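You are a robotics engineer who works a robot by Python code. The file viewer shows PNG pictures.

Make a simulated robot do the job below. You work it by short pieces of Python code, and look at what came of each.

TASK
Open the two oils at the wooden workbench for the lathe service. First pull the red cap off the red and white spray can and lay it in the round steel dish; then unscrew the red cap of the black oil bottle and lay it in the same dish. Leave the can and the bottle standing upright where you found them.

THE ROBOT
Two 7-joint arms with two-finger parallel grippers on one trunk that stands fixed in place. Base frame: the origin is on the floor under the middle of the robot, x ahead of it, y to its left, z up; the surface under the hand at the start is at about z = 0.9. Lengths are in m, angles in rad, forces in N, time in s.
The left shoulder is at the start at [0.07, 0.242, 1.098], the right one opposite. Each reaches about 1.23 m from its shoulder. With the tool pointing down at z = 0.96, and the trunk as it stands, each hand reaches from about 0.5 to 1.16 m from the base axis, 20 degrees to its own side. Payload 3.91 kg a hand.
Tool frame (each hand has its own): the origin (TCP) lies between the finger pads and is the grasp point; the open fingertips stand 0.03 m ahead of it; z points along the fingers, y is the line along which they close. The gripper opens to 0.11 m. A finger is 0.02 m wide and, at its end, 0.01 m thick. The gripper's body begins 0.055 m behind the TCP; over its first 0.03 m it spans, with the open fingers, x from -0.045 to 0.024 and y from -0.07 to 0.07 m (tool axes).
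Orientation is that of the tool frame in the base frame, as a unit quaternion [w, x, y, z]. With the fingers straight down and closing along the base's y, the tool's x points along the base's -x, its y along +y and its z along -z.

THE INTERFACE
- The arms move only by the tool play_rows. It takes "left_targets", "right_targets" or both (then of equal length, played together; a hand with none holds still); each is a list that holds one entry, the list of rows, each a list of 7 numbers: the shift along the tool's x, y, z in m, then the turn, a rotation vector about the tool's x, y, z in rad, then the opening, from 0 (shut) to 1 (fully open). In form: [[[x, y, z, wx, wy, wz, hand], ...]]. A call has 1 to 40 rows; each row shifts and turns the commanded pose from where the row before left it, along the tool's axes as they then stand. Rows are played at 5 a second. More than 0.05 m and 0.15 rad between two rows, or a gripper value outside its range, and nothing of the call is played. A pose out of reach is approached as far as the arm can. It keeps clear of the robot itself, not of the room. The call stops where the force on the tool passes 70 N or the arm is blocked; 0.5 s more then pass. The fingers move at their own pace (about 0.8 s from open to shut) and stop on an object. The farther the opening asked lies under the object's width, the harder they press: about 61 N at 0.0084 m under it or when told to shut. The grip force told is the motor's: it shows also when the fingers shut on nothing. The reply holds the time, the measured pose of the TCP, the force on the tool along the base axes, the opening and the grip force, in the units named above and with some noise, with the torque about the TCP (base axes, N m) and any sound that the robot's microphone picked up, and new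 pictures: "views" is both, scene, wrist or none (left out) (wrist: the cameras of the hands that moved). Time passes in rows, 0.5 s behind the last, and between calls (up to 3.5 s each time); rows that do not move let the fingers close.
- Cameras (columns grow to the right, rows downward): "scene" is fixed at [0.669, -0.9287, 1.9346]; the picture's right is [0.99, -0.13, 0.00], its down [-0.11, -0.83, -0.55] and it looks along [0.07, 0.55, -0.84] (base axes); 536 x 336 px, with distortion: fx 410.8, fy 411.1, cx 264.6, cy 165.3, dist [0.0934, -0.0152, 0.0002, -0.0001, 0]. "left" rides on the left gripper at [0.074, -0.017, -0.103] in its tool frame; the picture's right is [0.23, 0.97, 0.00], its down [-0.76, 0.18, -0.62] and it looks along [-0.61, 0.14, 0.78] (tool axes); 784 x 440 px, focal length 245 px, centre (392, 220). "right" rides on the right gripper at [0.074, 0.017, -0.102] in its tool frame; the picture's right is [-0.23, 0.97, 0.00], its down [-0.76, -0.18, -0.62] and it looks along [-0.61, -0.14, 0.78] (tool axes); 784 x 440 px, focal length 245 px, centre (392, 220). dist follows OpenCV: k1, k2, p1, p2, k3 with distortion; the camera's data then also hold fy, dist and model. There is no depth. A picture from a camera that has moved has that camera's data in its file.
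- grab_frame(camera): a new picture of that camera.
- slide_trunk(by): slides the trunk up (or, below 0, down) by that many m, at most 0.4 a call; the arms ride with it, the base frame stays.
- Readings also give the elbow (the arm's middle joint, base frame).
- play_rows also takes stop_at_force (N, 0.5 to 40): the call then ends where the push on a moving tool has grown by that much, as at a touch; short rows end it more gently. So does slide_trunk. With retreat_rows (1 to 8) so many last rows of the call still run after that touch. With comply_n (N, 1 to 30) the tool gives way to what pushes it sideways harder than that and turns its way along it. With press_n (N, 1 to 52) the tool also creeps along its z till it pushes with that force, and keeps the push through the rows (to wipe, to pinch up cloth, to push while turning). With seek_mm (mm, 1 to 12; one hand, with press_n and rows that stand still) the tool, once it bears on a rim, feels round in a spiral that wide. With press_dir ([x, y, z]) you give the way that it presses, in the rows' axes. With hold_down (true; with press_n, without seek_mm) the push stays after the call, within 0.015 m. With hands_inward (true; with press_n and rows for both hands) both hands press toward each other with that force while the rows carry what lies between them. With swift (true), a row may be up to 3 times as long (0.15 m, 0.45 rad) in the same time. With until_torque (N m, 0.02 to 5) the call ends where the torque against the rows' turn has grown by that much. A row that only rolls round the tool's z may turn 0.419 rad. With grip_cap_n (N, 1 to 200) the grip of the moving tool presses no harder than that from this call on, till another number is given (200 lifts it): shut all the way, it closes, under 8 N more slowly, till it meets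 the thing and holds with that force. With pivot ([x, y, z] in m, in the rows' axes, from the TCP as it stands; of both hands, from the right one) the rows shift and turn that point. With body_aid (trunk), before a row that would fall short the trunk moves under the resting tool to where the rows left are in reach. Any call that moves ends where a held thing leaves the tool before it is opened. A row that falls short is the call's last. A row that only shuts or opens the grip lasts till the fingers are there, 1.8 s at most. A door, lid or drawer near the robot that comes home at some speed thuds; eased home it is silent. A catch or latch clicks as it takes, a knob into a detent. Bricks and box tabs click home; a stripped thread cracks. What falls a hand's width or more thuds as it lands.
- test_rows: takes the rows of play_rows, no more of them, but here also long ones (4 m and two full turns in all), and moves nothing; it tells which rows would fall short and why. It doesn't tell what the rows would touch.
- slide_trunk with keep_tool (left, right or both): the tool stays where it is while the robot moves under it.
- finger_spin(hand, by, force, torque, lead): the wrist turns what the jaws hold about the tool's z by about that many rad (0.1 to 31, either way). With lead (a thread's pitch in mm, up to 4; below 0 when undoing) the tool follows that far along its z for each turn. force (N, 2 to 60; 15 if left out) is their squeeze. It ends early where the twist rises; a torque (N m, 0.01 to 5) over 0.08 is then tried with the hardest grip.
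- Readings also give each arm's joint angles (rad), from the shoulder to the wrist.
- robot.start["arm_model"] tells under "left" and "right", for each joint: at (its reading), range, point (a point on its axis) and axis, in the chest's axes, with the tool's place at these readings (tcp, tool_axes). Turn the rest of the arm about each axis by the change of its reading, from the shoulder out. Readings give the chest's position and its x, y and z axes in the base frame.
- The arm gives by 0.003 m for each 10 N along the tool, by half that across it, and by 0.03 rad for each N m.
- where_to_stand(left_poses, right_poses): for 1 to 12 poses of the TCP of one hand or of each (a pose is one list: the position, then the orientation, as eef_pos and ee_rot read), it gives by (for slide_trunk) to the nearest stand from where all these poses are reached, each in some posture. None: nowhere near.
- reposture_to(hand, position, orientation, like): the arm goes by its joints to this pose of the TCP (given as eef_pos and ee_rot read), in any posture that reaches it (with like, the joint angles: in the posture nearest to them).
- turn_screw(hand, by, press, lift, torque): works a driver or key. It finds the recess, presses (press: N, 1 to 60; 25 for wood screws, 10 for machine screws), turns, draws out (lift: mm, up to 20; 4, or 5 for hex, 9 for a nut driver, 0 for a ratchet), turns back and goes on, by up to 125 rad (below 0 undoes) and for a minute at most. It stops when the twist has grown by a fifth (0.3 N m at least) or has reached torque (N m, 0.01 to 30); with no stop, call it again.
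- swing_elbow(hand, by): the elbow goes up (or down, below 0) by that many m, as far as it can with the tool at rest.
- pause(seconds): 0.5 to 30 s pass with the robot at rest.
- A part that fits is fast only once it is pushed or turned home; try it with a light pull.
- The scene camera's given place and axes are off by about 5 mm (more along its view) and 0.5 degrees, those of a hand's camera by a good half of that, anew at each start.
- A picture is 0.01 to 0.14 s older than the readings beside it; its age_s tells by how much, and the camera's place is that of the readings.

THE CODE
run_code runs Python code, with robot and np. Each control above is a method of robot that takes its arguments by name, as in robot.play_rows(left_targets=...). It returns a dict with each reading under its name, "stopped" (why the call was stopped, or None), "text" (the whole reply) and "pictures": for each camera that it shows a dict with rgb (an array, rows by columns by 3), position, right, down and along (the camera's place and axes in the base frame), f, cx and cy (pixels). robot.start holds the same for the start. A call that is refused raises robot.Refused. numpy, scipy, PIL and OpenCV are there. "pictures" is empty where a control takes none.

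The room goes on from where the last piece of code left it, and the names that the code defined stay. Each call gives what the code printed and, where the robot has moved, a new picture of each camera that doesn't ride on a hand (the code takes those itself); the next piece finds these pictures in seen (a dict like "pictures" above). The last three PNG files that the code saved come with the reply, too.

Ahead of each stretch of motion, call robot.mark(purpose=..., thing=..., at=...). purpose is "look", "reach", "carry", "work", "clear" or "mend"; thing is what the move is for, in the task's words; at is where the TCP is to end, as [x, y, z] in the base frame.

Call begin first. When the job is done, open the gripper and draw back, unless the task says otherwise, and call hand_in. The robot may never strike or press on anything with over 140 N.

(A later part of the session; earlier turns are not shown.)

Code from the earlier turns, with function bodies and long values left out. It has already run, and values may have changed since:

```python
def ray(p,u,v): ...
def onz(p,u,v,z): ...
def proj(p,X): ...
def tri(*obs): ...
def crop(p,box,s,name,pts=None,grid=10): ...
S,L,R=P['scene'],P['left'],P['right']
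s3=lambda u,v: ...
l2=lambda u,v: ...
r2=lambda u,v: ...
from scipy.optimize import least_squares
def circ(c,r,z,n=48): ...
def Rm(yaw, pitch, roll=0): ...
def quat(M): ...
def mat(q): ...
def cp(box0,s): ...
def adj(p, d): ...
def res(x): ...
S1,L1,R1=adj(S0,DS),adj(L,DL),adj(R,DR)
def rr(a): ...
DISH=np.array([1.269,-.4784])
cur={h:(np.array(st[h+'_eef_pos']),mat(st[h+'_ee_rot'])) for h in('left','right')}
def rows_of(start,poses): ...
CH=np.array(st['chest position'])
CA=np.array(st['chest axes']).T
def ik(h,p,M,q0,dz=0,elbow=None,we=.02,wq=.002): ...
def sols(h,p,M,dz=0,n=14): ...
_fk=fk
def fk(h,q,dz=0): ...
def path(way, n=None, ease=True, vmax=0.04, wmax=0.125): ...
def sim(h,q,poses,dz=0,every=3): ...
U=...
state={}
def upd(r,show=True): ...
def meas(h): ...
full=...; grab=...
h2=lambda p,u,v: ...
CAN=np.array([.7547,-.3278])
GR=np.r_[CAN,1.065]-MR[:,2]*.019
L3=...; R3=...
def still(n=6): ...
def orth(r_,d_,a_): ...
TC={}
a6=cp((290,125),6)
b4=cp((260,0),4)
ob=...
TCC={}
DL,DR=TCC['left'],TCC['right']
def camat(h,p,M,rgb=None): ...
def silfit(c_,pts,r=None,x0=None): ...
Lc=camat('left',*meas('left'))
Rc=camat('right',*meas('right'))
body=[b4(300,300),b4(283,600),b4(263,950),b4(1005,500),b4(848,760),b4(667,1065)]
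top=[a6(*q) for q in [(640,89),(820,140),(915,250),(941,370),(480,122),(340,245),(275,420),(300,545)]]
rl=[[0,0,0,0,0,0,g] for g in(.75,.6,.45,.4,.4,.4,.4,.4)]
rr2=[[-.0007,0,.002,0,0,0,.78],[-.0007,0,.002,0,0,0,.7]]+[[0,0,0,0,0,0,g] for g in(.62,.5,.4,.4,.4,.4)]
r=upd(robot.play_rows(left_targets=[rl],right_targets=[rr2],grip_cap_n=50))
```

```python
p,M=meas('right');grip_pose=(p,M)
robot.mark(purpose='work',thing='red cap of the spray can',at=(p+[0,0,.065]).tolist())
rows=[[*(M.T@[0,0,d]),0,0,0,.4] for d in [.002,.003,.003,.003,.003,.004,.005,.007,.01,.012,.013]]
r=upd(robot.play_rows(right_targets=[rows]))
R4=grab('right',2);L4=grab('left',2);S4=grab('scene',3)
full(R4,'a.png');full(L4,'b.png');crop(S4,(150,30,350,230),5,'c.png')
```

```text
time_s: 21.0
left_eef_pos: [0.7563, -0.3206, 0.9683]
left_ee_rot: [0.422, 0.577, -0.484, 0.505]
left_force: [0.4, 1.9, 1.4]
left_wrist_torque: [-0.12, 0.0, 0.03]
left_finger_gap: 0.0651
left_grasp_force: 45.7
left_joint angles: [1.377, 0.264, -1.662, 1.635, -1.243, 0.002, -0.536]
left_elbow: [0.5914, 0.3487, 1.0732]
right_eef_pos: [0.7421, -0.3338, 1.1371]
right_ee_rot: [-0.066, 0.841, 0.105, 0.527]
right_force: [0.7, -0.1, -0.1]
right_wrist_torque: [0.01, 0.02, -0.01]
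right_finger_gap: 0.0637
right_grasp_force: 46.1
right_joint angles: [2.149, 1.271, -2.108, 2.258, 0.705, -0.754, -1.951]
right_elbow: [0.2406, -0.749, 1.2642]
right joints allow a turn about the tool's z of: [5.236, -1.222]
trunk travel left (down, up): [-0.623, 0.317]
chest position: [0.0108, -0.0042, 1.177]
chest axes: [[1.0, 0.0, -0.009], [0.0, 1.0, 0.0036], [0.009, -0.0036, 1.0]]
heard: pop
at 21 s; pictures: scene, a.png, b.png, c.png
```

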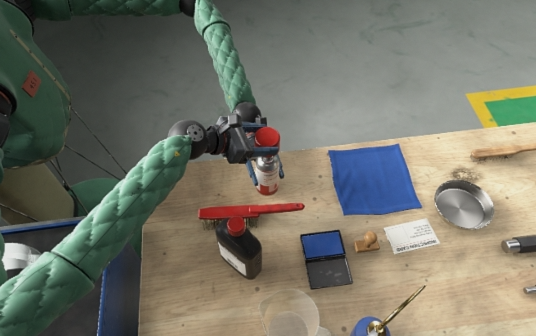

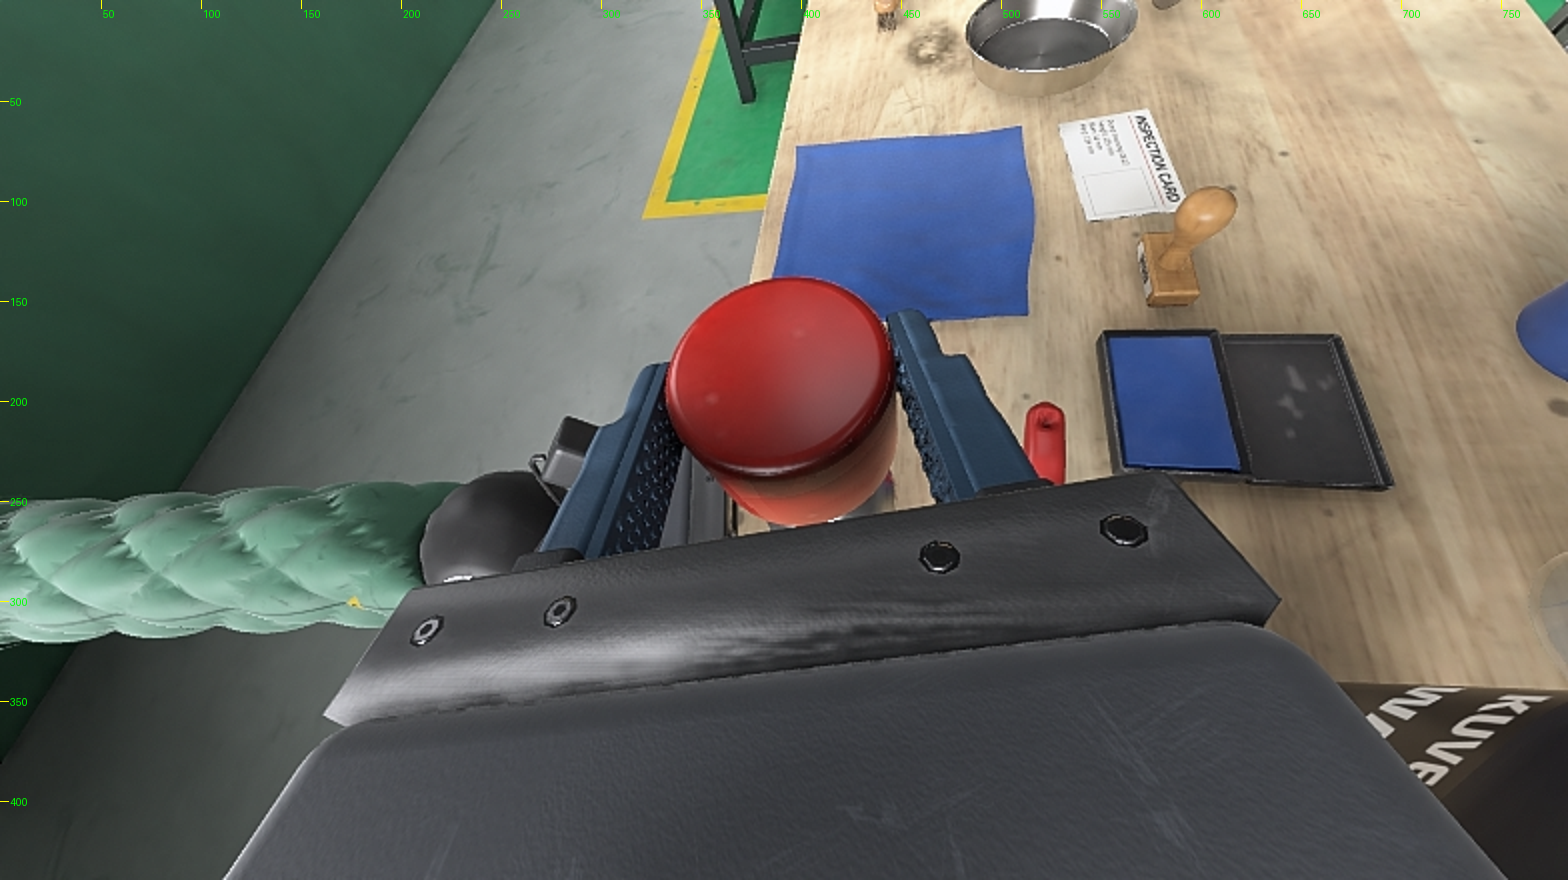

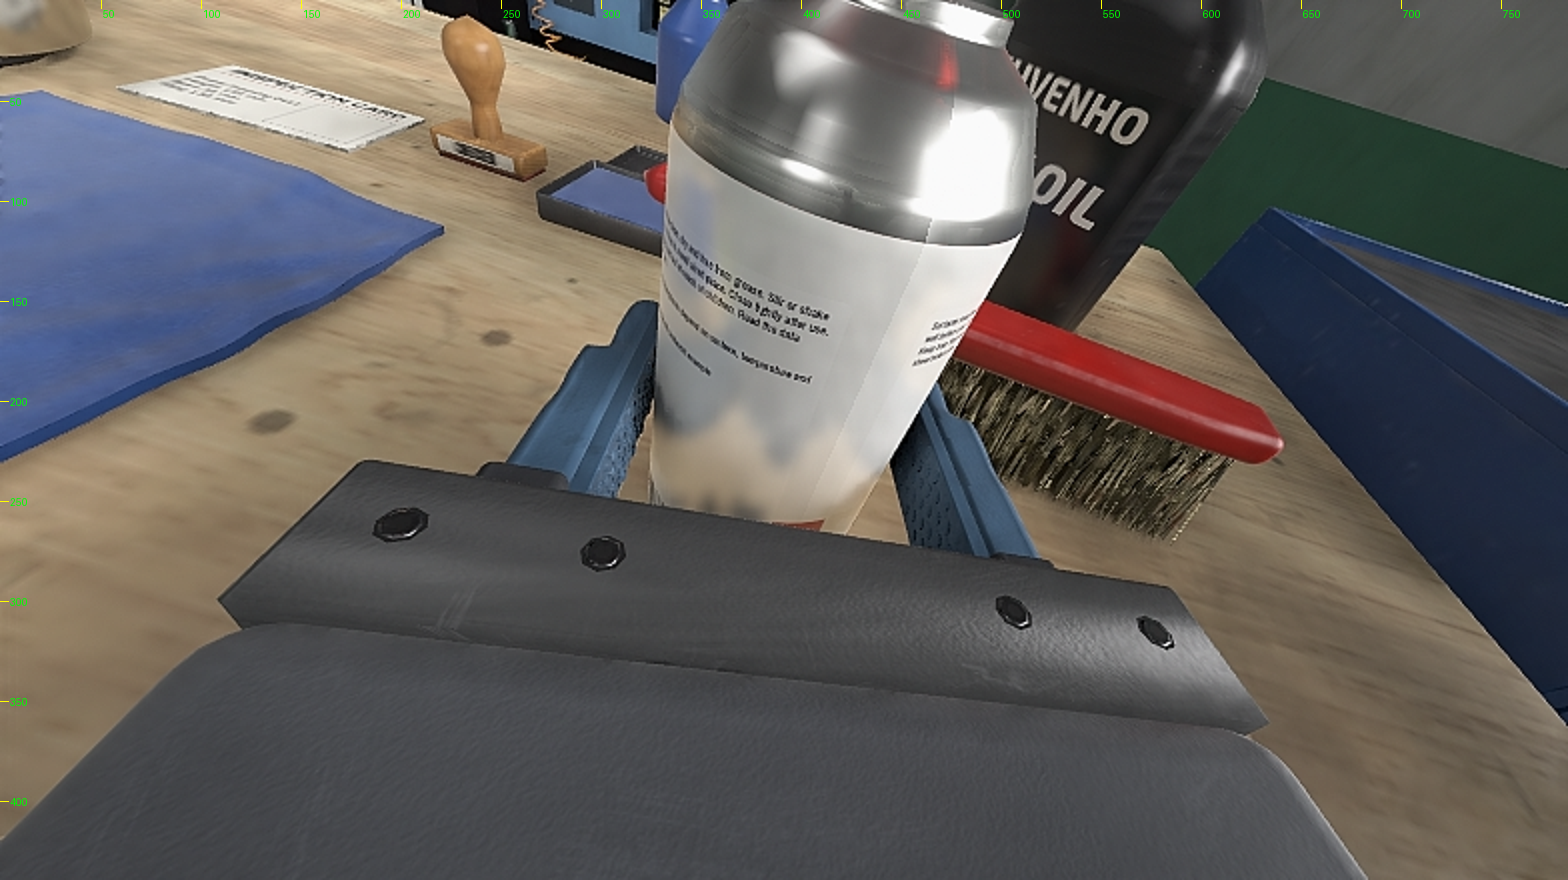

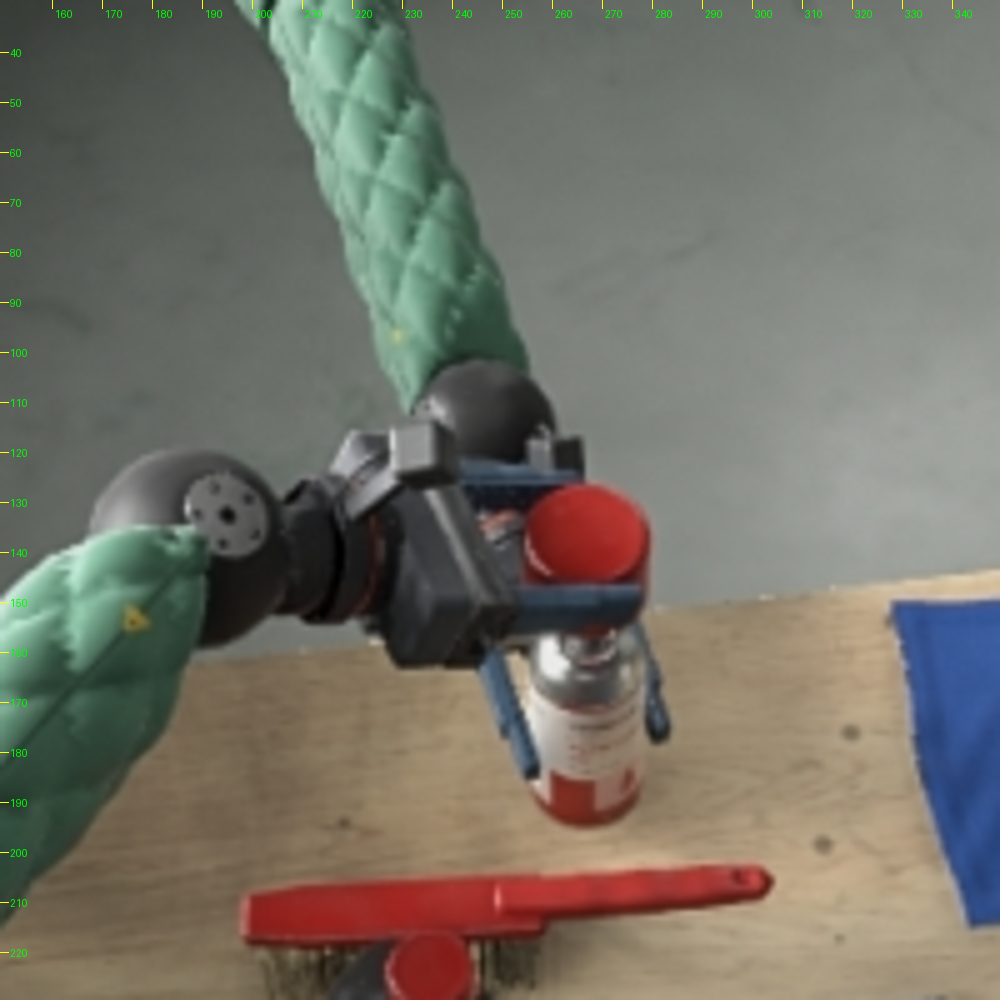

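```python
crop(R4,(470,0,590,60),10,'a.png',pts=np.vstack([circ(DISH,.0743,.941),[[*DISH,.911]]]))
print('dish centre',tri(h2(R4,1041,55),(S1,459,208.2)))
def segd(a_,b_,c_,r_,z0,z1):
    t=np.linspace(0,1,60)[:,None];X=a_+(b_-a_)*t
    dh=np.maximum(np.hypot(X[:,0]-c_[0],X[:,1]-c_[1])-r_,0);dv=np.maximum(np.maximum(X[:,2]-z1,z0-X[:,2]),0)
    return np.hypot(dh,dv).min()
BOT=np.array([.6568,-.544])
def fk(h,q,dz=0):
    # dz relative to the present trunk; uses the present chest pose
    p,M,pts,ax=_fk(h,q,0);p,M,pts,ax=CA@p,CA@M,pts@CA.T,ax@CA.T
    C=np.array(state['chest axes']).T@CA.T;o=np.array(state['chest position'])+[0,0,dz]
    return C@(p-CH)+o,C@M,(pts-CH)@C.T+o,ax@C.T
for h in('left','right'):print(fk(h,state[h+'_joint angles'])[0],state[h+'_eef_pos'],fk(h,state[h+'_joint angles'])[2][3],state[h+'_elbow'])
def clear(h,q,dz=0):
    pts=fk(h,q,dz)[2];o=[]
    for ob_ in[(BOT,.021,.9,1.128),(CAN,.012,.9,1.07),(CAN,.033,.9,1.035)]:
        o.append(min(segd(pts[1],pts[3],*ob_),segd(pts[3],pts[5],*ob_)))
    return np.round(o,3)
def sim(h,q,poses,dz=0,every=3):
    q=np.array(q,float)
    for i,(p,M,g) in enumerate(poses):
        q,e_=ik(h,p,M,q,dz)
        if every and (i%every==0 or i==len(poses)-1):print(i,np.round(p,3),q.round(2),fk(h,q,dz)[2][3].round(3),round(e_,4),clear(h,q,dz))
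    return q
print('shoulder',fk('right',state['right_joint angles'])[2][1])
# cap in the tool frame
Rc=camat('right',*grip_pose)
top=[h2(R4,*q)[1:] for q in[(795,277),(850,293),(883,330),(895,370),(740,288),(690,328),(666,388),(672,425)]]
for z in(1.068,1.071,1.074):
    Q=np.array([onz(Rc,u,v,z) for u,v in top]);f=least_squares(lambda a_:np.hypot(Q[:,0]-a_[0],Q[:,1]-a_[1])-a_[2],[*CAN,.03]);print(z,f.x,f.x[:2]-grip_pose[0][:2])
V=np.array([-U[1],U[0]])
for lat in(-.022,.022):
    capxy=DISH+U*.015+V*lat;t=capxy-U*.018
    pr=path([(*meas('right'),.4),([.95,-.40,1.15],Rm(2,26),.4),([1.15,t[1]+.025,1.10],Rm(-9,26),.4),([*(t-U*.012),1.015],Rm(-11,26),.4)])
    sim('right',state['right_joint angles'],pr+[(np.r_[t,.985],Rm(-11,26),.4),(np.r_[t,.956],Rm(-11,26),.4)],0,2)
```

```text
dish centre (array([ 1.2666, -0.4799,  0.9162]), [0.0008, 0.0008])
[ 0.7568 -0.3213  0.969 ] [0.7563, -0.3206, 0.9683] [0.6011 0.3439 1.068 ] [0.5914, 0.3487, 1.0732]
[ 0.7413 -0.334   1.1382] [0.7421, -0.3338, 1.1371] [ 0.251  -0.7544  1.2609] [0.2406, -0.749, 1.2642]
shoulder [ 0.0807 -0.2467  1.1762]
1.068 [ 0.7615 -0.3261  0.0323] [0.0196 0.0057]
1.071 [ 0.7596 -0.327   0.0314] [0.0177 0.0048]
1.074 [ 0.7577 -0.328   0.0306] [0.0158 0.0038]
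0 [ 0.754 -0.337  1.139] [ 2.14  1.26 -2.11  2.23  0.71 -0.75 -1.95] [ 0.258 -0.751  1.264] 0.0 [0.173 0.222 0.234]
2 [ 0.813 -0.355  1.146] [ 2.12  1.18 -2.1   2.1   0.72 -0.73 -1.93] [ 0.291 -0.735  1.28 ] 0.0 [0.149 0.194 0.214]
4 [ 0.881 -0.377  1.149] [ 2.09  1.1  -2.1   1.94  0.74 -0.71 -1.92] [ 0.33  -0.714  1.293] 0.0 [0.134 0.176 0.203]
6 [ 0.947 -0.399  1.15 ] [ 2.06  1.01 -2.09  1.77  0.76 -0.68 -1.91] [ 0.369 -0.688  1.302] 0.0 [0.13  0.177 0.204]
8 [ 1.013 -0.424  1.144] [ 2.01  0.92 -2.1   1.59  0.79 -0.63 -1.92] [ 0.409 -0.658  1.304] 0.0 [0.13  0.195 0.214]
10 [ 1.079 -0.45   1.127] [ 1.94  0.82 -2.1   1.38  0.83 -0.58 -1.93] [ 0.453 -0.622  1.297] 0.0 [0.125 0.213 0.227]
12 [ 1.141 -0.472  1.104] [ 1.87  0.72 -2.1   1.15  0.9  -0.52 -1.97] [ 0.498 -0.578  1.279] 0.0 [0.115 0.218 0.229]
14 [ 1.197 -0.486  1.07 ] [ 1.77  0.6  -2.1   0.89  1.04 -0.43 -2.09] [ 0.541 -0.524  1.246] 0.0 [0.095 0.2   0.21 ]
16 [ 1.241 -0.496  1.025] [ 1.64  0.46 -2.04  0.57  1.28 -0.35 -2.37] [ 0.58  -0.459  1.188] 0.0 [0.079 0.15  0.158]
18 [ 1.262 -0.499  0.985] [ 1.5   0.3  -1.79  0.19  1.58 -0.34 -2.91] [ 0.605 -0.374  1.123] 0.0004 [0.136 0.072 0.083]
19 [ 1.262 -0.499  0.956] [ 1.46  0.28 -1.76  0.14  1.61 -0.31 -2.97] [ 0.606 -0.361  1.105] 0.0034 [0.147 0.055 0.06 ]
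0 [ 0.754 -0.338  1.139] [ 2.15  1.26 -2.11  2.23  0.71 -0.74 -1.95] [ 0.257 -0.752  1.264] 0.0 [0.173 0.223 0.235]
2 [ 0.812 -0.36   1.146] [ 2.13  1.19 -2.1   2.1   0.73 -0.72 -1.95] [ 0.287 -0.738  1.278] 0.0 [0.148 0.197 0.216]
4 [ 0.878 -0.382  1.149] [ 2.1   1.11 -2.1   1.94  0.74 -0.7  -1.93] [ 0.325 -0.717  1.292] 0.0 [0.132 0.179 0.205]
6 [ 0.945 -0.399  1.15 ] [ 2.06  1.01 -2.09  1.78  0.76 -0.68 -1.91] [ 0.368 -0.689  1.302] 0.0 [0.13  0.177 0.204]
8 [ 1.014 -0.411  1.143] [ 2.    0.91 -2.09  1.59  0.78 -0.65 -1.9 ] [ 0.415 -0.654  1.305] 0.0 [0.131 0.189 0.21 ]
10 [ 1.083 -0.421  1.125] [ 1.93  0.79 -2.09  1.39  0.8  -0.61 -1.89] [ 0.464 -0.61   1.297] 0.0 [0.127 0.199 0.216]
12 [ 1.147 -0.431  1.101] [ 1.86  0.67 -2.08  1.16  0.85 -0.57 -1.91] [ 0.511 -0.56   1.278] 0.0 [0.119 0.197 0.212]
14 [ 1.204 -0.442  1.067] [ 1.76  0.55 -2.08  0.9   0.98 -0.47 -2.02] [ 0.553 -0.504  1.244] 0.0 [0.102 0.177 0.191]
16 [ 1.25  -0.452  1.024] [ 1.64  0.42 -2.03  0.57  1.2  -0.38 -2.28] [ 0.588 -0.437  1.187] 0.0 [0.1   0.127 0.141]
18 [ 1.27  -0.456  0.985] [ 1.5   0.26 -1.81  0.19  1.49 -0.34 -2.79] [ 0.61  -0.351  1.123] 0.0004 [0.163 0.049 0.072]
19 [ 1.27  -0.456  0.956] [ 1.46  0.24 -1.78  0.14  1.52 -0.32 -2.84] [ 0.61  -0.339  1.105] 0.0034 [0.174 0.028 0.049]
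at 21 s; pictures: a.png
```

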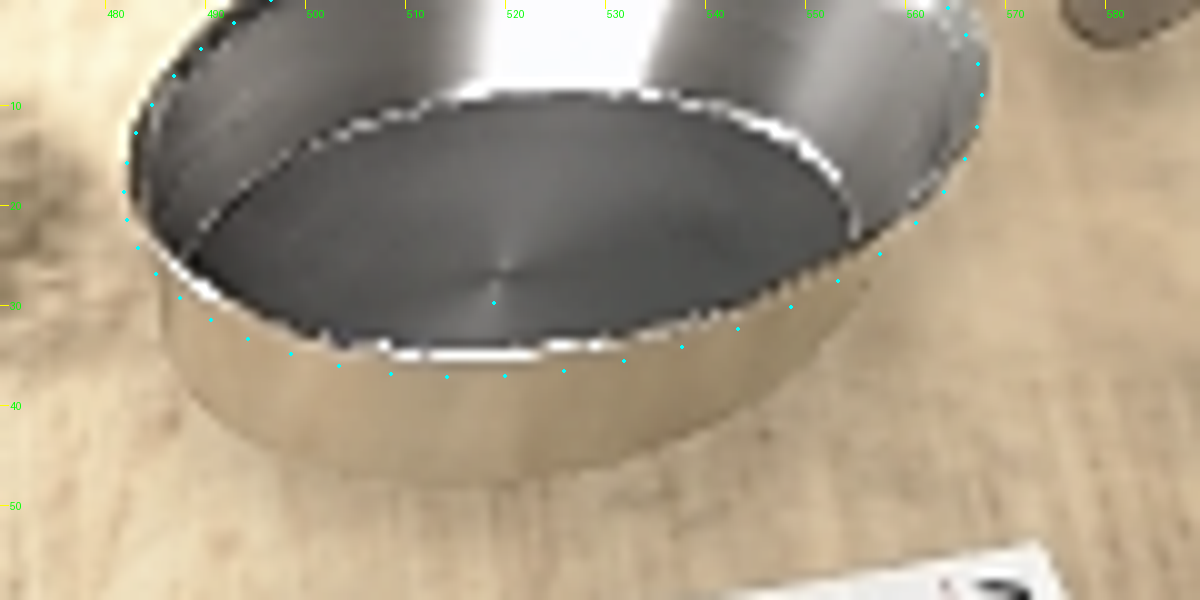

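```python
pts=fk('right',state['right_joint angles'])[2];ptl=fk('left',state['left_joint angles'])[2]
def tube(a_,b_,r_):
    out=[]
    for t in np.linspace(0,1,25):
        X=a_+(b_-a_)*t;n=np.cross(b_-a_,X-S4['position']);n/=np.linalg.norm(n);out+=[X,X+n*r_,X-n*r_]
    return np.array(out)
full(S4,'a.png',np.vstack([tube(pts[3],pts[5],.06),tube(ptl[3],ptl[5],.06),tube(ptl[1],ptl[3],.06)]))
DISH=np.array([1.268,-.4795])
for al in(.004,.009,.013):
    capxy=DISH+U*al+V*-.023;t=capxy-U*.018
    pr=path([(*meas('right'),.4),([.95,-.40,1.16],Rm(2,26),.4),([1.18,t[1]+.02,1.14],Rm(-9,26),.4),([*t,1.06],Rm(-11,26),.4)])
    q=sim('right',state['right_joint angles'],pr[:-7],0,0);print(al)
    sim('right',q,pr[-7:]+[(np.r_[t,z],Rm(-11,26),.4) for z in(1.02,.985,.956)],0,1)
```

```text
0.004
0 [ 1.119 -0.459  1.15 ] [ 1.94  0.75 -2.11  1.23  0.96 -0.54 -2.04] [ 0.478 -0.593  1.305] 0.0 [0.146 0.241 0.256]
1 [ 1.151 -0.47   1.146] [ 1.91  0.69 -2.11  1.11  1.03 -0.51 -2.1 ] [ 0.5   -0.568  1.297] 0.0 [0.143 0.243 0.258]
2 [ 1.179 -0.479  1.14 ] [ 1.87  0.63 -2.1   0.98  1.1  -0.49 -2.16] [ 0.522 -0.542  1.286] 0.0 [0.139 0.239 0.254]
3 [ 1.204 -0.487  1.126] [ 1.81  0.58 -2.08  0.85  1.19 -0.46 -2.25] [ 0.542 -0.516  1.267] 0.0 [0.126 0.226 0.241]
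4 [ 1.227 -0.493  1.097] [ 1.74  0.52 -2.06  0.7   1.27 -0.42 -2.35] [ 0.563 -0.488  1.238] 0.0 [0.106 0.199 0.213]
5 [ 1.243 -0.498  1.072] [ 1.68  0.47 -2.02  0.58  1.35 -0.39 -2.46] [ 0.578 -0.461  1.21 ] 0.0 [0.095 0.171 0.185]
6 [ 1.25  -0.499  1.06 ] [ 1.65  0.44 -1.99  0.5   1.4  -0.39 -2.53] [ 0.585 -0.445  1.195] 0.0 [0.095 0.155 0.169]
7 [ 1.25  -0.499  1.02 ] [ 1.61  0.43 -2.    0.48  1.38 -0.35 -2.5 ] [ 0.587 -0.44   1.173] 0.0 [0.086 0.135 0.144]
8 [ 1.25  -0.499  0.985] [ 1.56  0.41 -2.    0.44  1.38 -0.31 -2.5 ] [ 0.59  -0.431  1.152] 0.0 [0.088 0.116 0.12 ]
9 [ 1.25  -0.499  0.956] [ 1.52  0.39 -1.99  0.39  1.4  -0.29 -2.53] [ 0.592 -0.42   1.131] 0.0 [0.096 0.1   0.099]
0.009
0 [ 1.121 -0.461  1.15 ] [ 1.94  0.75 -2.11  1.23  0.97 -0.54 -2.05] [ 0.478 -0.592  1.304] 0.0 [0.145 0.241 0.256]
1 [ 1.152 -0.472  1.145] [ 1.9   0.69 -2.11  1.1   1.04 -0.51 -2.1 ] [ 0.501 -0.567  1.296] 0.0 [0.143 0.243 0.258]
2 [ 1.181 -0.481  1.14 ] [ 1.86  0.63 -2.1   0.97  1.11 -0.49 -2.17] [ 0.523 -0.54   1.285] 0.0 [0.138 0.239 0.254]
3 [ 1.207 -0.488  1.124] [ 1.81  0.57 -2.08  0.83  1.2  -0.45 -2.26] [ 0.544 -0.513  1.265] 0.0 [0.125 0.224 0.239]
4 [ 1.231 -0.494  1.096] [ 1.73  0.51 -2.05  0.68  1.29 -0.42 -2.38] [ 0.566 -0.482  1.234] 0.0 [0.105 0.196 0.21 ]
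5 [ 1.247 -0.499  1.072] [ 1.67  0.45 -2.    0.53  1.39 -0.39 -2.52] [ 0.582 -0.452  1.203] 0.0 [0.096 0.165 0.179]
6 [ 1.255 -0.5    1.06 ] [ 1.63  0.41 -1.96  0.44  1.45 -0.39 -2.61] [ 0.59  -0.433  1.187] 0.0 [0.1   0.146 0.161]
7 [ 1.255 -0.5    1.02 ] [ 1.59  0.4  -1.96  0.42  1.44 -0.35 -2.6 ] [ 0.592 -0.426  1.164] 0.0 [0.095 0.125 0.135]
8 [ 1.255 -0.5    0.985] [ 1.54  0.38 -1.95  0.37  1.46 -0.32 -2.63] [ 0.595 -0.415  1.141] 0.0 [0.1   0.104 0.109]
9 [ 1.255 -0.5    0.956] [ 1.49  0.35 -1.91  0.3   1.5  -0.29 -2.71] [ 0.598 -0.4    1.119] 0.0 [0.114 0.085 0.084]
0.013
0 [ 1.122 -0.462  1.15 ] [ 1.94  0.75 -2.11  1.22  0.97 -0.53 -2.05] [ 0.479 -0.592  1.304] 0.0 [0.145 0.242 0.257]
1 [ 1.153 -0.473  1.145] [ 1.9   0.69 -2.11  1.09  1.04 -0.51 -2.1 ] [ 0.502 -0.566  1.296] 0.0 [0.143 0.244 0.258]
2 [ 1.183 -0.482  1.139] [ 1.86  0.63 -2.1   0.96  1.12 -0.48 -2.18] [ 0.524 -0.539  1.284] 0.0 [0.138 0.239 0.254]
3 [ 1.209 -0.489  1.123] [ 1.8   0.57 -2.08  0.82  1.21 -0.45 -2.28] [ 0.546 -0.511  1.263] 0.0 [0.123 0.223 0.238]
4 [ 1.234 -0.495  1.096] [ 1.73  0.5  -2.04  0.65  1.31 -0.42 -2.41] [ 0.568 -0.478  1.23 ] 0.0 [0.104 0.193 0.207]
5 [ 1.251 -0.499  1.071] [ 1.65  0.44 -1.97  0.49  1.42 -0.4  -2.57] [ 0.585 -0.444  1.198] 0.0 [0.098 0.16  0.174]
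6 [ 1.259 -0.501  1.06 ] [ 1.61  0.39 -1.92  0.39  1.49 -0.39 -2.69] [ 0.594 -0.421  1.18 ] 0.0 [0.106 0.137 0.153]
7 [ 1.259 -0.501  1.02 ] [ 1.57  0.38 -1.91  0.35  1.49 -0.35 -2.7 ] [ 0.597 -0.412  1.156] 0.0 [0.105 0.114 0.125]
8 [ 1.259 -0.501  0.985] [ 1.52  0.35 -1.88  0.29  1.53 -0.32 -2.77] [ 0.6   -0.397  1.132] 0.0 [0.116 0.09  0.097]
9 [ 1.259 -0.501  0.956] [ 1.46  0.29 -1.78  0.16  1.63 -0.31 -2.96] [ 0.605 -0.365  1.106] 0.0008 [0.143 0.058 0.062]
at 21 s; pictures: a.png
```

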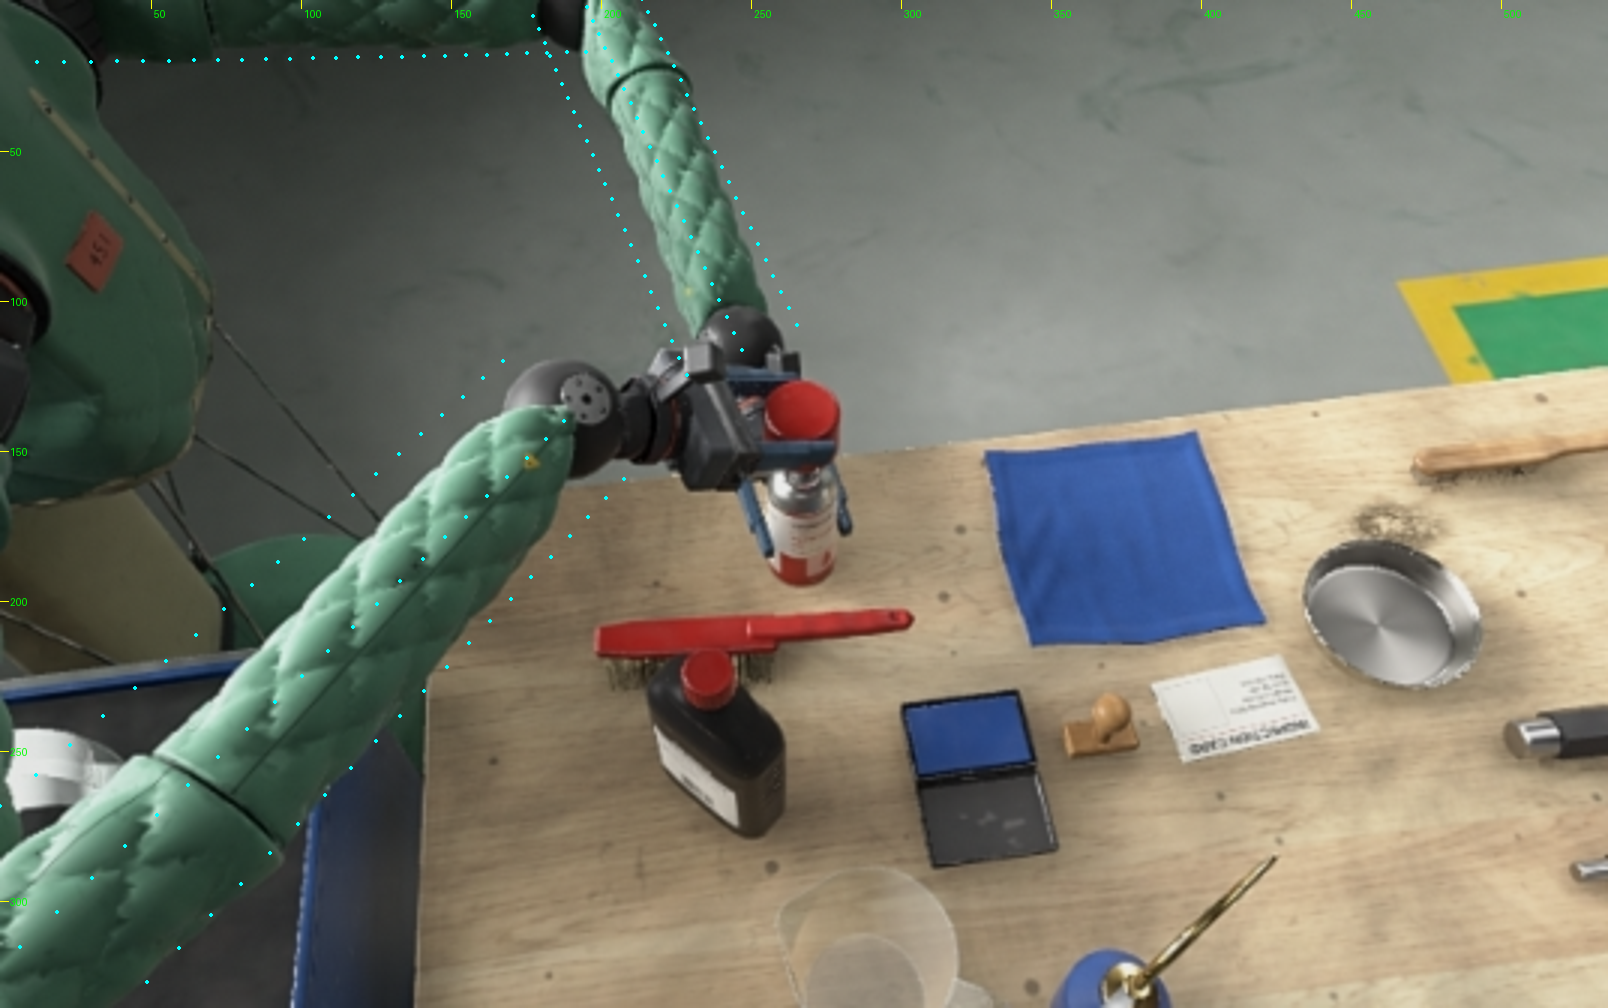

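```python
capxy=DISH+U*.009+V*-.023;t=capxy-U*.018;MD=Rm(-11,26)
pr=path([(*meas('right'),.4),([.95,-.40,1.16],Rm(2,26),.4),([1.18,t[1]+.02,1.14],Rm(-9,26),.4),([*t,1.05],MD,.4)],n=22)
p,M=meas('left')
pl=[(p,M,g) for g in(.65,.75,.88,1)]+path([(p,M,1),(p-M[:,2]*.085+[0,0,.005],M,1),([.67,-.195,1.0],Rm(-69,12),1),([.54,-.2,1.03],Rm(-55,18),1)],n=18)
sim('left',state['left_joint angles'],pl,0,4)
rl,rr2=rows_of(meas('left'),pl),rows_of(meas('right'),pr)
tt=robot.test_rows(left_targets=[rl],right_targets=[rr2])['text'];print(len(rl),tt)
t2=robot.test_rows(right_targets=[rows_of(meas('right'),pr+[(np.r_[t,z],MD,.4) for z in(1.02,.985,.956)])])['text'];print(t2)
if tt.startswith('every row') and t2.startswith('every row'):
    robot.mark(purpose='carry',thing='red cap of the spray can',at=[*map(float,t),.958])
    upd(robot.play_rows(left_targets=[rl],right_targets=[rr2]))
    print(t,clear('right',state['right_joint angles']))
    R5=grab('right',2);S5=grab('scene',3);L5=grab('left',2)
    full(R5,'a.png',np.vstack([circ(DISH,.0743,.943),circ(DISH,.062,.913)]));full(S5,'b.png');full(L5,'c.png')
```

```text
0 [ 0.756 -0.321  0.968] [ 1.38  0.27 -1.67  1.64 -1.24 -0.   -0.53] [0.601 0.344 1.069] 0.0 [0.393 0.183 0.162]
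4 [ 0.756 -0.313  0.97 ] [ 1.37  0.28 -1.66  1.65 -1.24  0.01 -0.54] [0.599 0.352 1.067] 0.0 [0.401 0.191 0.17 ]
8 [ 0.744 -0.244  0.983] [ 1.37  0.41 -1.63  1.77 -1.25  0.03 -0.55] [0.58  0.421 1.069] 0.0 [0.467 0.261 0.24 ]
12 [ 0.688 -0.198  0.996] [ 1.8   0.4  -2.11  2.01 -0.75 -0.42 -0.71] [0.584 0.417 1.272] 0.0 [0.502 0.319 0.298]
16 [ 0.617 -0.195  1.012] [ 1.99  0.29 -2.24  2.2  -0.4  -0.71 -0.83] [0.574 0.363 1.365] 0.0 [0.506 0.357 0.337]
20 [ 0.547 -0.199  1.028] [ 2.09  0.18 -2.23  2.35 -0.12 -0.96 -0.88] [0.561 0.304 1.421] 0.0 [0.517 0.405 0.387]
21 [ 0.54 -0.2   1.03] [ 2.1   0.17 -2.22  2.36 -0.09 -0.98 -0.88] [0.56  0.298 1.425] 0.0 [0.518 0.41  0.392]
22 every row is in reach
right hand would fall short: row 24 (row 24: the arm is stretched; short by 0.016 m and 0.0 rad; the last pose is in reach with the trunk moved by -0.05 m; with body_aid the robot looks for a place from which the rows are in reach)
at 21 s; pictures: scene
```

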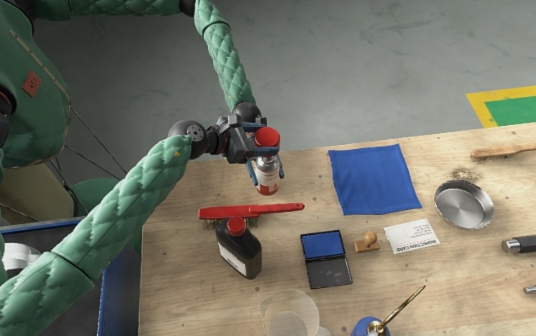

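```python
shp=fk('right',state['right_joint angles'])[2][1]
for al in(-.02,-.01,0,.005,.009,.02,.04):
  for z in(1.05,.956):
    t_=DISH+U*(al-.018)+V*-.023
    ps=pr[:-6]+[(np.r_[t_-U*.03,z+.02],MD,.4),(np.r_[t_,z],MD,.4)]
    w=np.r_[t_,z]-MD[:,2]*.19
    print(al,z,len(ps),np.linalg.norm(w-shp).round(4),robot.test_rows(right_targets=[rows_of(meas('right'),ps)])['text'][:170])
```

```text
-0.02 1.05 18 1.0024 every row is in reach
-0.02 0.956 18 1.0108 every row is in reach
-0.01 1.05 18 1.0123 every row is in reach
-0.01 0.956 18 1.0207 every row is in reach
0 1.05 18 1.0223 every row is in reach
0 0.956 18 1.0306 every row is in reach
0.005 1.05 18 1.0273 every row is in reach
0.005 0.956 18 1.0355 every row is in reach
0.009 1.05 18 1.0313 every row is in reach
0.009 0.956 18 1.0395 right hand would fall short: row 18 (row 18: the arm is stretched; short by 0.006 m and 0.0 rad; the last pose is in reach with the trunk moved by -0.05 m; with body_aid 
0.02 1.05 18 1.0423 right hand would fall short: row 18 (row 18: joint 7 at its end (1 is at the shoulder); short by 0.01 m and 0.0 rad; no clear posture reaches the last pose from here; wit
0.02 0.956 18 1.0504 right hand would fall short: row 18 (row 18: the arm is stretched; short by 0.018 m and 0.0 rad; no clear posture reaches the last pose from here; with body_aid the robot
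0.04 1.05 18 1.0623 right hand would fall short: row 18 (row 18: joint 7 at its end (1 is at the shoulder); short by 0.034 m and 0.0 rad; no clear posture reaches the last pose from here; wi
0.04 0.956 18 1.0702 right hand would fall short: row 17, 18 (row 17: joint 7 at its end (1 is at the shoulder); short by 0.006 m and 0.0 rad; no clear posture reaches the last pose from here
at 21 s; pictures: scene
```

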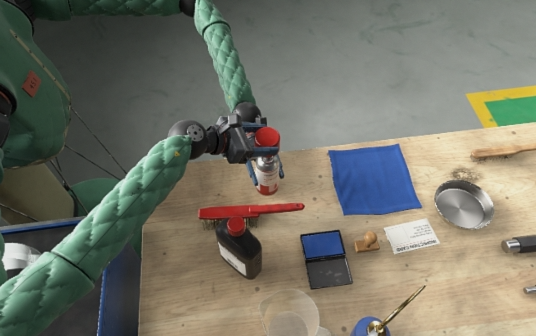

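```python
from scipy.optimize import differential_evolution
def boxpts(x,y,z,n=(3,2,8)):
    g=np.meshgrid(np.linspace(*x,n[0]),np.linspace(*y,n[1]),np.linspace(*z,n[2]));return np.stack([a_.ravel() for a_ in g],1)
def handpts(half):
    o=[]
    for s_ in(-1,1):
        o+=[boxpts((-.01,.01),(s_*half,s_*(half+.01)),(.008,.03)),boxpts((-.0105,.0105),(s_*half,s_*(half+.015)),(-.045,.008),(3,2,16))]
    o.append(boxpts((-.045,.024),(-.07,.07),(-.085,-.055),(6,12,2)))
    return np.vstack(o)
def cappts(z0,z1,r_=.02):return np.vstack([circ((0,0),r_,z,24) for z in(z0,z1)])
ZF,ZR=.913,.943
def dwall(X):
    r_=np.hypot(*(X[:,:2]-DISH).T);a_=np.array([.062,ZF]);b_=np.array([.0735,ZR]);Pq=np.stack([r_,X[:,2]],1)
    t_=np.clip((Pq-a_)@(b_-a_)/((b_-a_)@(b_-a_)),0,1);return np.linalg.norm(Pq-a_-t_[:,None]*(b_-a_),axis=1)
def dcyl(X,c_,r_,z1):
    dh=np.hypot(*(X[:,:2]-c_).T)-r_;dv=X[:,2]-z1
    return np.where((dh<0)&(dv<0),np.maximum(dh,dv),np.hypot(np.maximum(dh,0),np.maximum(dv,0)))
def place_small(x,big,zc=(.014,.037),lim=1.031):
    al,lat,yaw,pit,rol=x;M=Rm(yaw,pit,rol);C_=cappts(*zc)@M.T;cen=M[:,2]*np.mean(zc)
    p=np.r_[DISH+U*al+V*lat-cen[:2],ZF+.001-C_[:,2].min()]
    Hh=handpts(.0195+.003)@M.T+p;X=np.vstack([Hh,C_+p])
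    return p,M,np.array([dwall(X).min(),dcyl(X,big,.0325,ZF+.049).min(),Hh[:,2].min()-ZF+.003]),np.linalg.norm(p-M[:,2]*.19-shp)-lim
def best(big,yaws=(-35,15),**k):
    def cost(x):
        p,M,c_,ov=place_small(x,big,**k);return -c_.min()+3*max(ov,0)+3*max(np.hypot(x[0],x[1])-.045,0)
    f=differential_evolution(cost,[(-.045,.0),(-.04,.04),yaws,(40,55),(-40,40)],seed=1,maxiter=60,popsize=12,tol=1e-3,polish=False)
    return f.x,place_small(f.x,big,**k)
for al,lat in[(.002,-.026),(.007,-.025),(-.004,-.026)]:
    x,o=best(DISH+U*al+V*lat);print(al,lat,x,o[0],o[2],o[3])
```

```text
0.002 -0.026 [ -0.0282   0.0255 -22.6745  42.0299  12.2205] [ 1.2278 -0.4418  0.9536] [0.0036 0.0037 0.0112] -5.2652112414453e-05
0.007 -0.025 [ -0.0306   0.0221 -13.9807  44.8737  14.2939] [ 1.2246 -0.4476  0.9543] [0.0047 0.0047 0.0106] -6.827941432607787e-05
-0.004 -0.026 [ -0.0351   0.0219 -14.8836  46.4927  31.9948] [ 1.2207 -0.4468  0.9546] [0.0015 0.0017 0.0051] -0.00039651362881976127
at 21 s; pictures: none, as the robot has not moved
```

```python
capxy=DISH+U*.002+V*-.024;t=capxy-U*.018;MD=Rm(-12,26)
pr=path([(*meas('right'),.4),([.95,-.40,1.16],Rm(2,26),.4),([1.18,t[1]+.02,1.14],Rm(-9,26),.4),([*t,1.05],MD,.4)],n=22)
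rl,rr2=rows_of(meas('left'),pl),rows_of(meas('right'),pr)
tt=robot.test_rows(left_targets=[rl],right_targets=[rr2])['text'];print(len(rl),tt)
t2=robot.test_rows(right_targets=[rows_of(meas('right'),pr+[(np.r_[t,z],MD,.4) for z in(1.02,.985,.956)])])['text'];print(t2)
if tt.startswith('every row'):
    robot.mark(purpose='carry',thing='red cap of the spray can',at=[*map(float,t),.958])
    upd(robot.play_rows(left_targets=[rl],right_targets=[rr2]))
    print(t,clear('right',state['right_joint angles']))
    R5=grab('right',2);S5=grab('scene',3);L5=grab('left',2)
    full(R5,'a.png',np.vstack([circ(DISH,.0743,.943),circ(DISH,.062,.913)]));full(S5,'b.png');full(L5,'c.png')
```

```text
22 every row is in reach
every row is in reach
time_s: 26.6
left_eef_pos: [0.5387, -0.2028, 1.0329]
left_ee_rot: [0.272, 0.718, -0.374, 0.52]
left_force: [0.4, 0.5, 0.4]
left_wrist_torque: [0.01, -0.03, 0.0]
left_finger_gap: 0.1097
left_grasp_force: 0.0
left_joint angles: [2.135, 0.138, -2.234, 2.361, -0.08, -0.983, -0.84]
left_elbow: [0.5363, 0.288, 1.4498]
right_eef_pos: [1.2471, -0.5037, 1.0478]
right_ee_rot: [0.056, 0.846, -0.087, 0.524]
right_force: [0.3, -0.2, -0.8]
right_wrist_torque: [-0.01, 0.06, 0.0]
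right_finger_gap: 0.0637
right_grasp_force: 46.5
right_joint angles: [1.653, 0.45, -2.025, 0.529, 1.361, -0.387, -2.463]
right_elbow: [0.5704, -0.4478, 1.2002]
left joints allow a turn about the tool's z of: [1.222, -5.236]
right joints allow a turn about the tool's z of: [5.585, -0.349]
trunk travel left (down, up): [-0.623, 0.317]
chest position: [0.0129, -0.0029, 1.1767]
chest axes: [[0.9999, 0.0001, -0.0112], [0.0, 1.0, 0.0027], [0.0112, -0.0027, 0.9999]]
[ 1.2477 -0.5   ] [0.09  0.156 0.168]
at 27 s; pictures: scene, a.png, b.png, c.png
```

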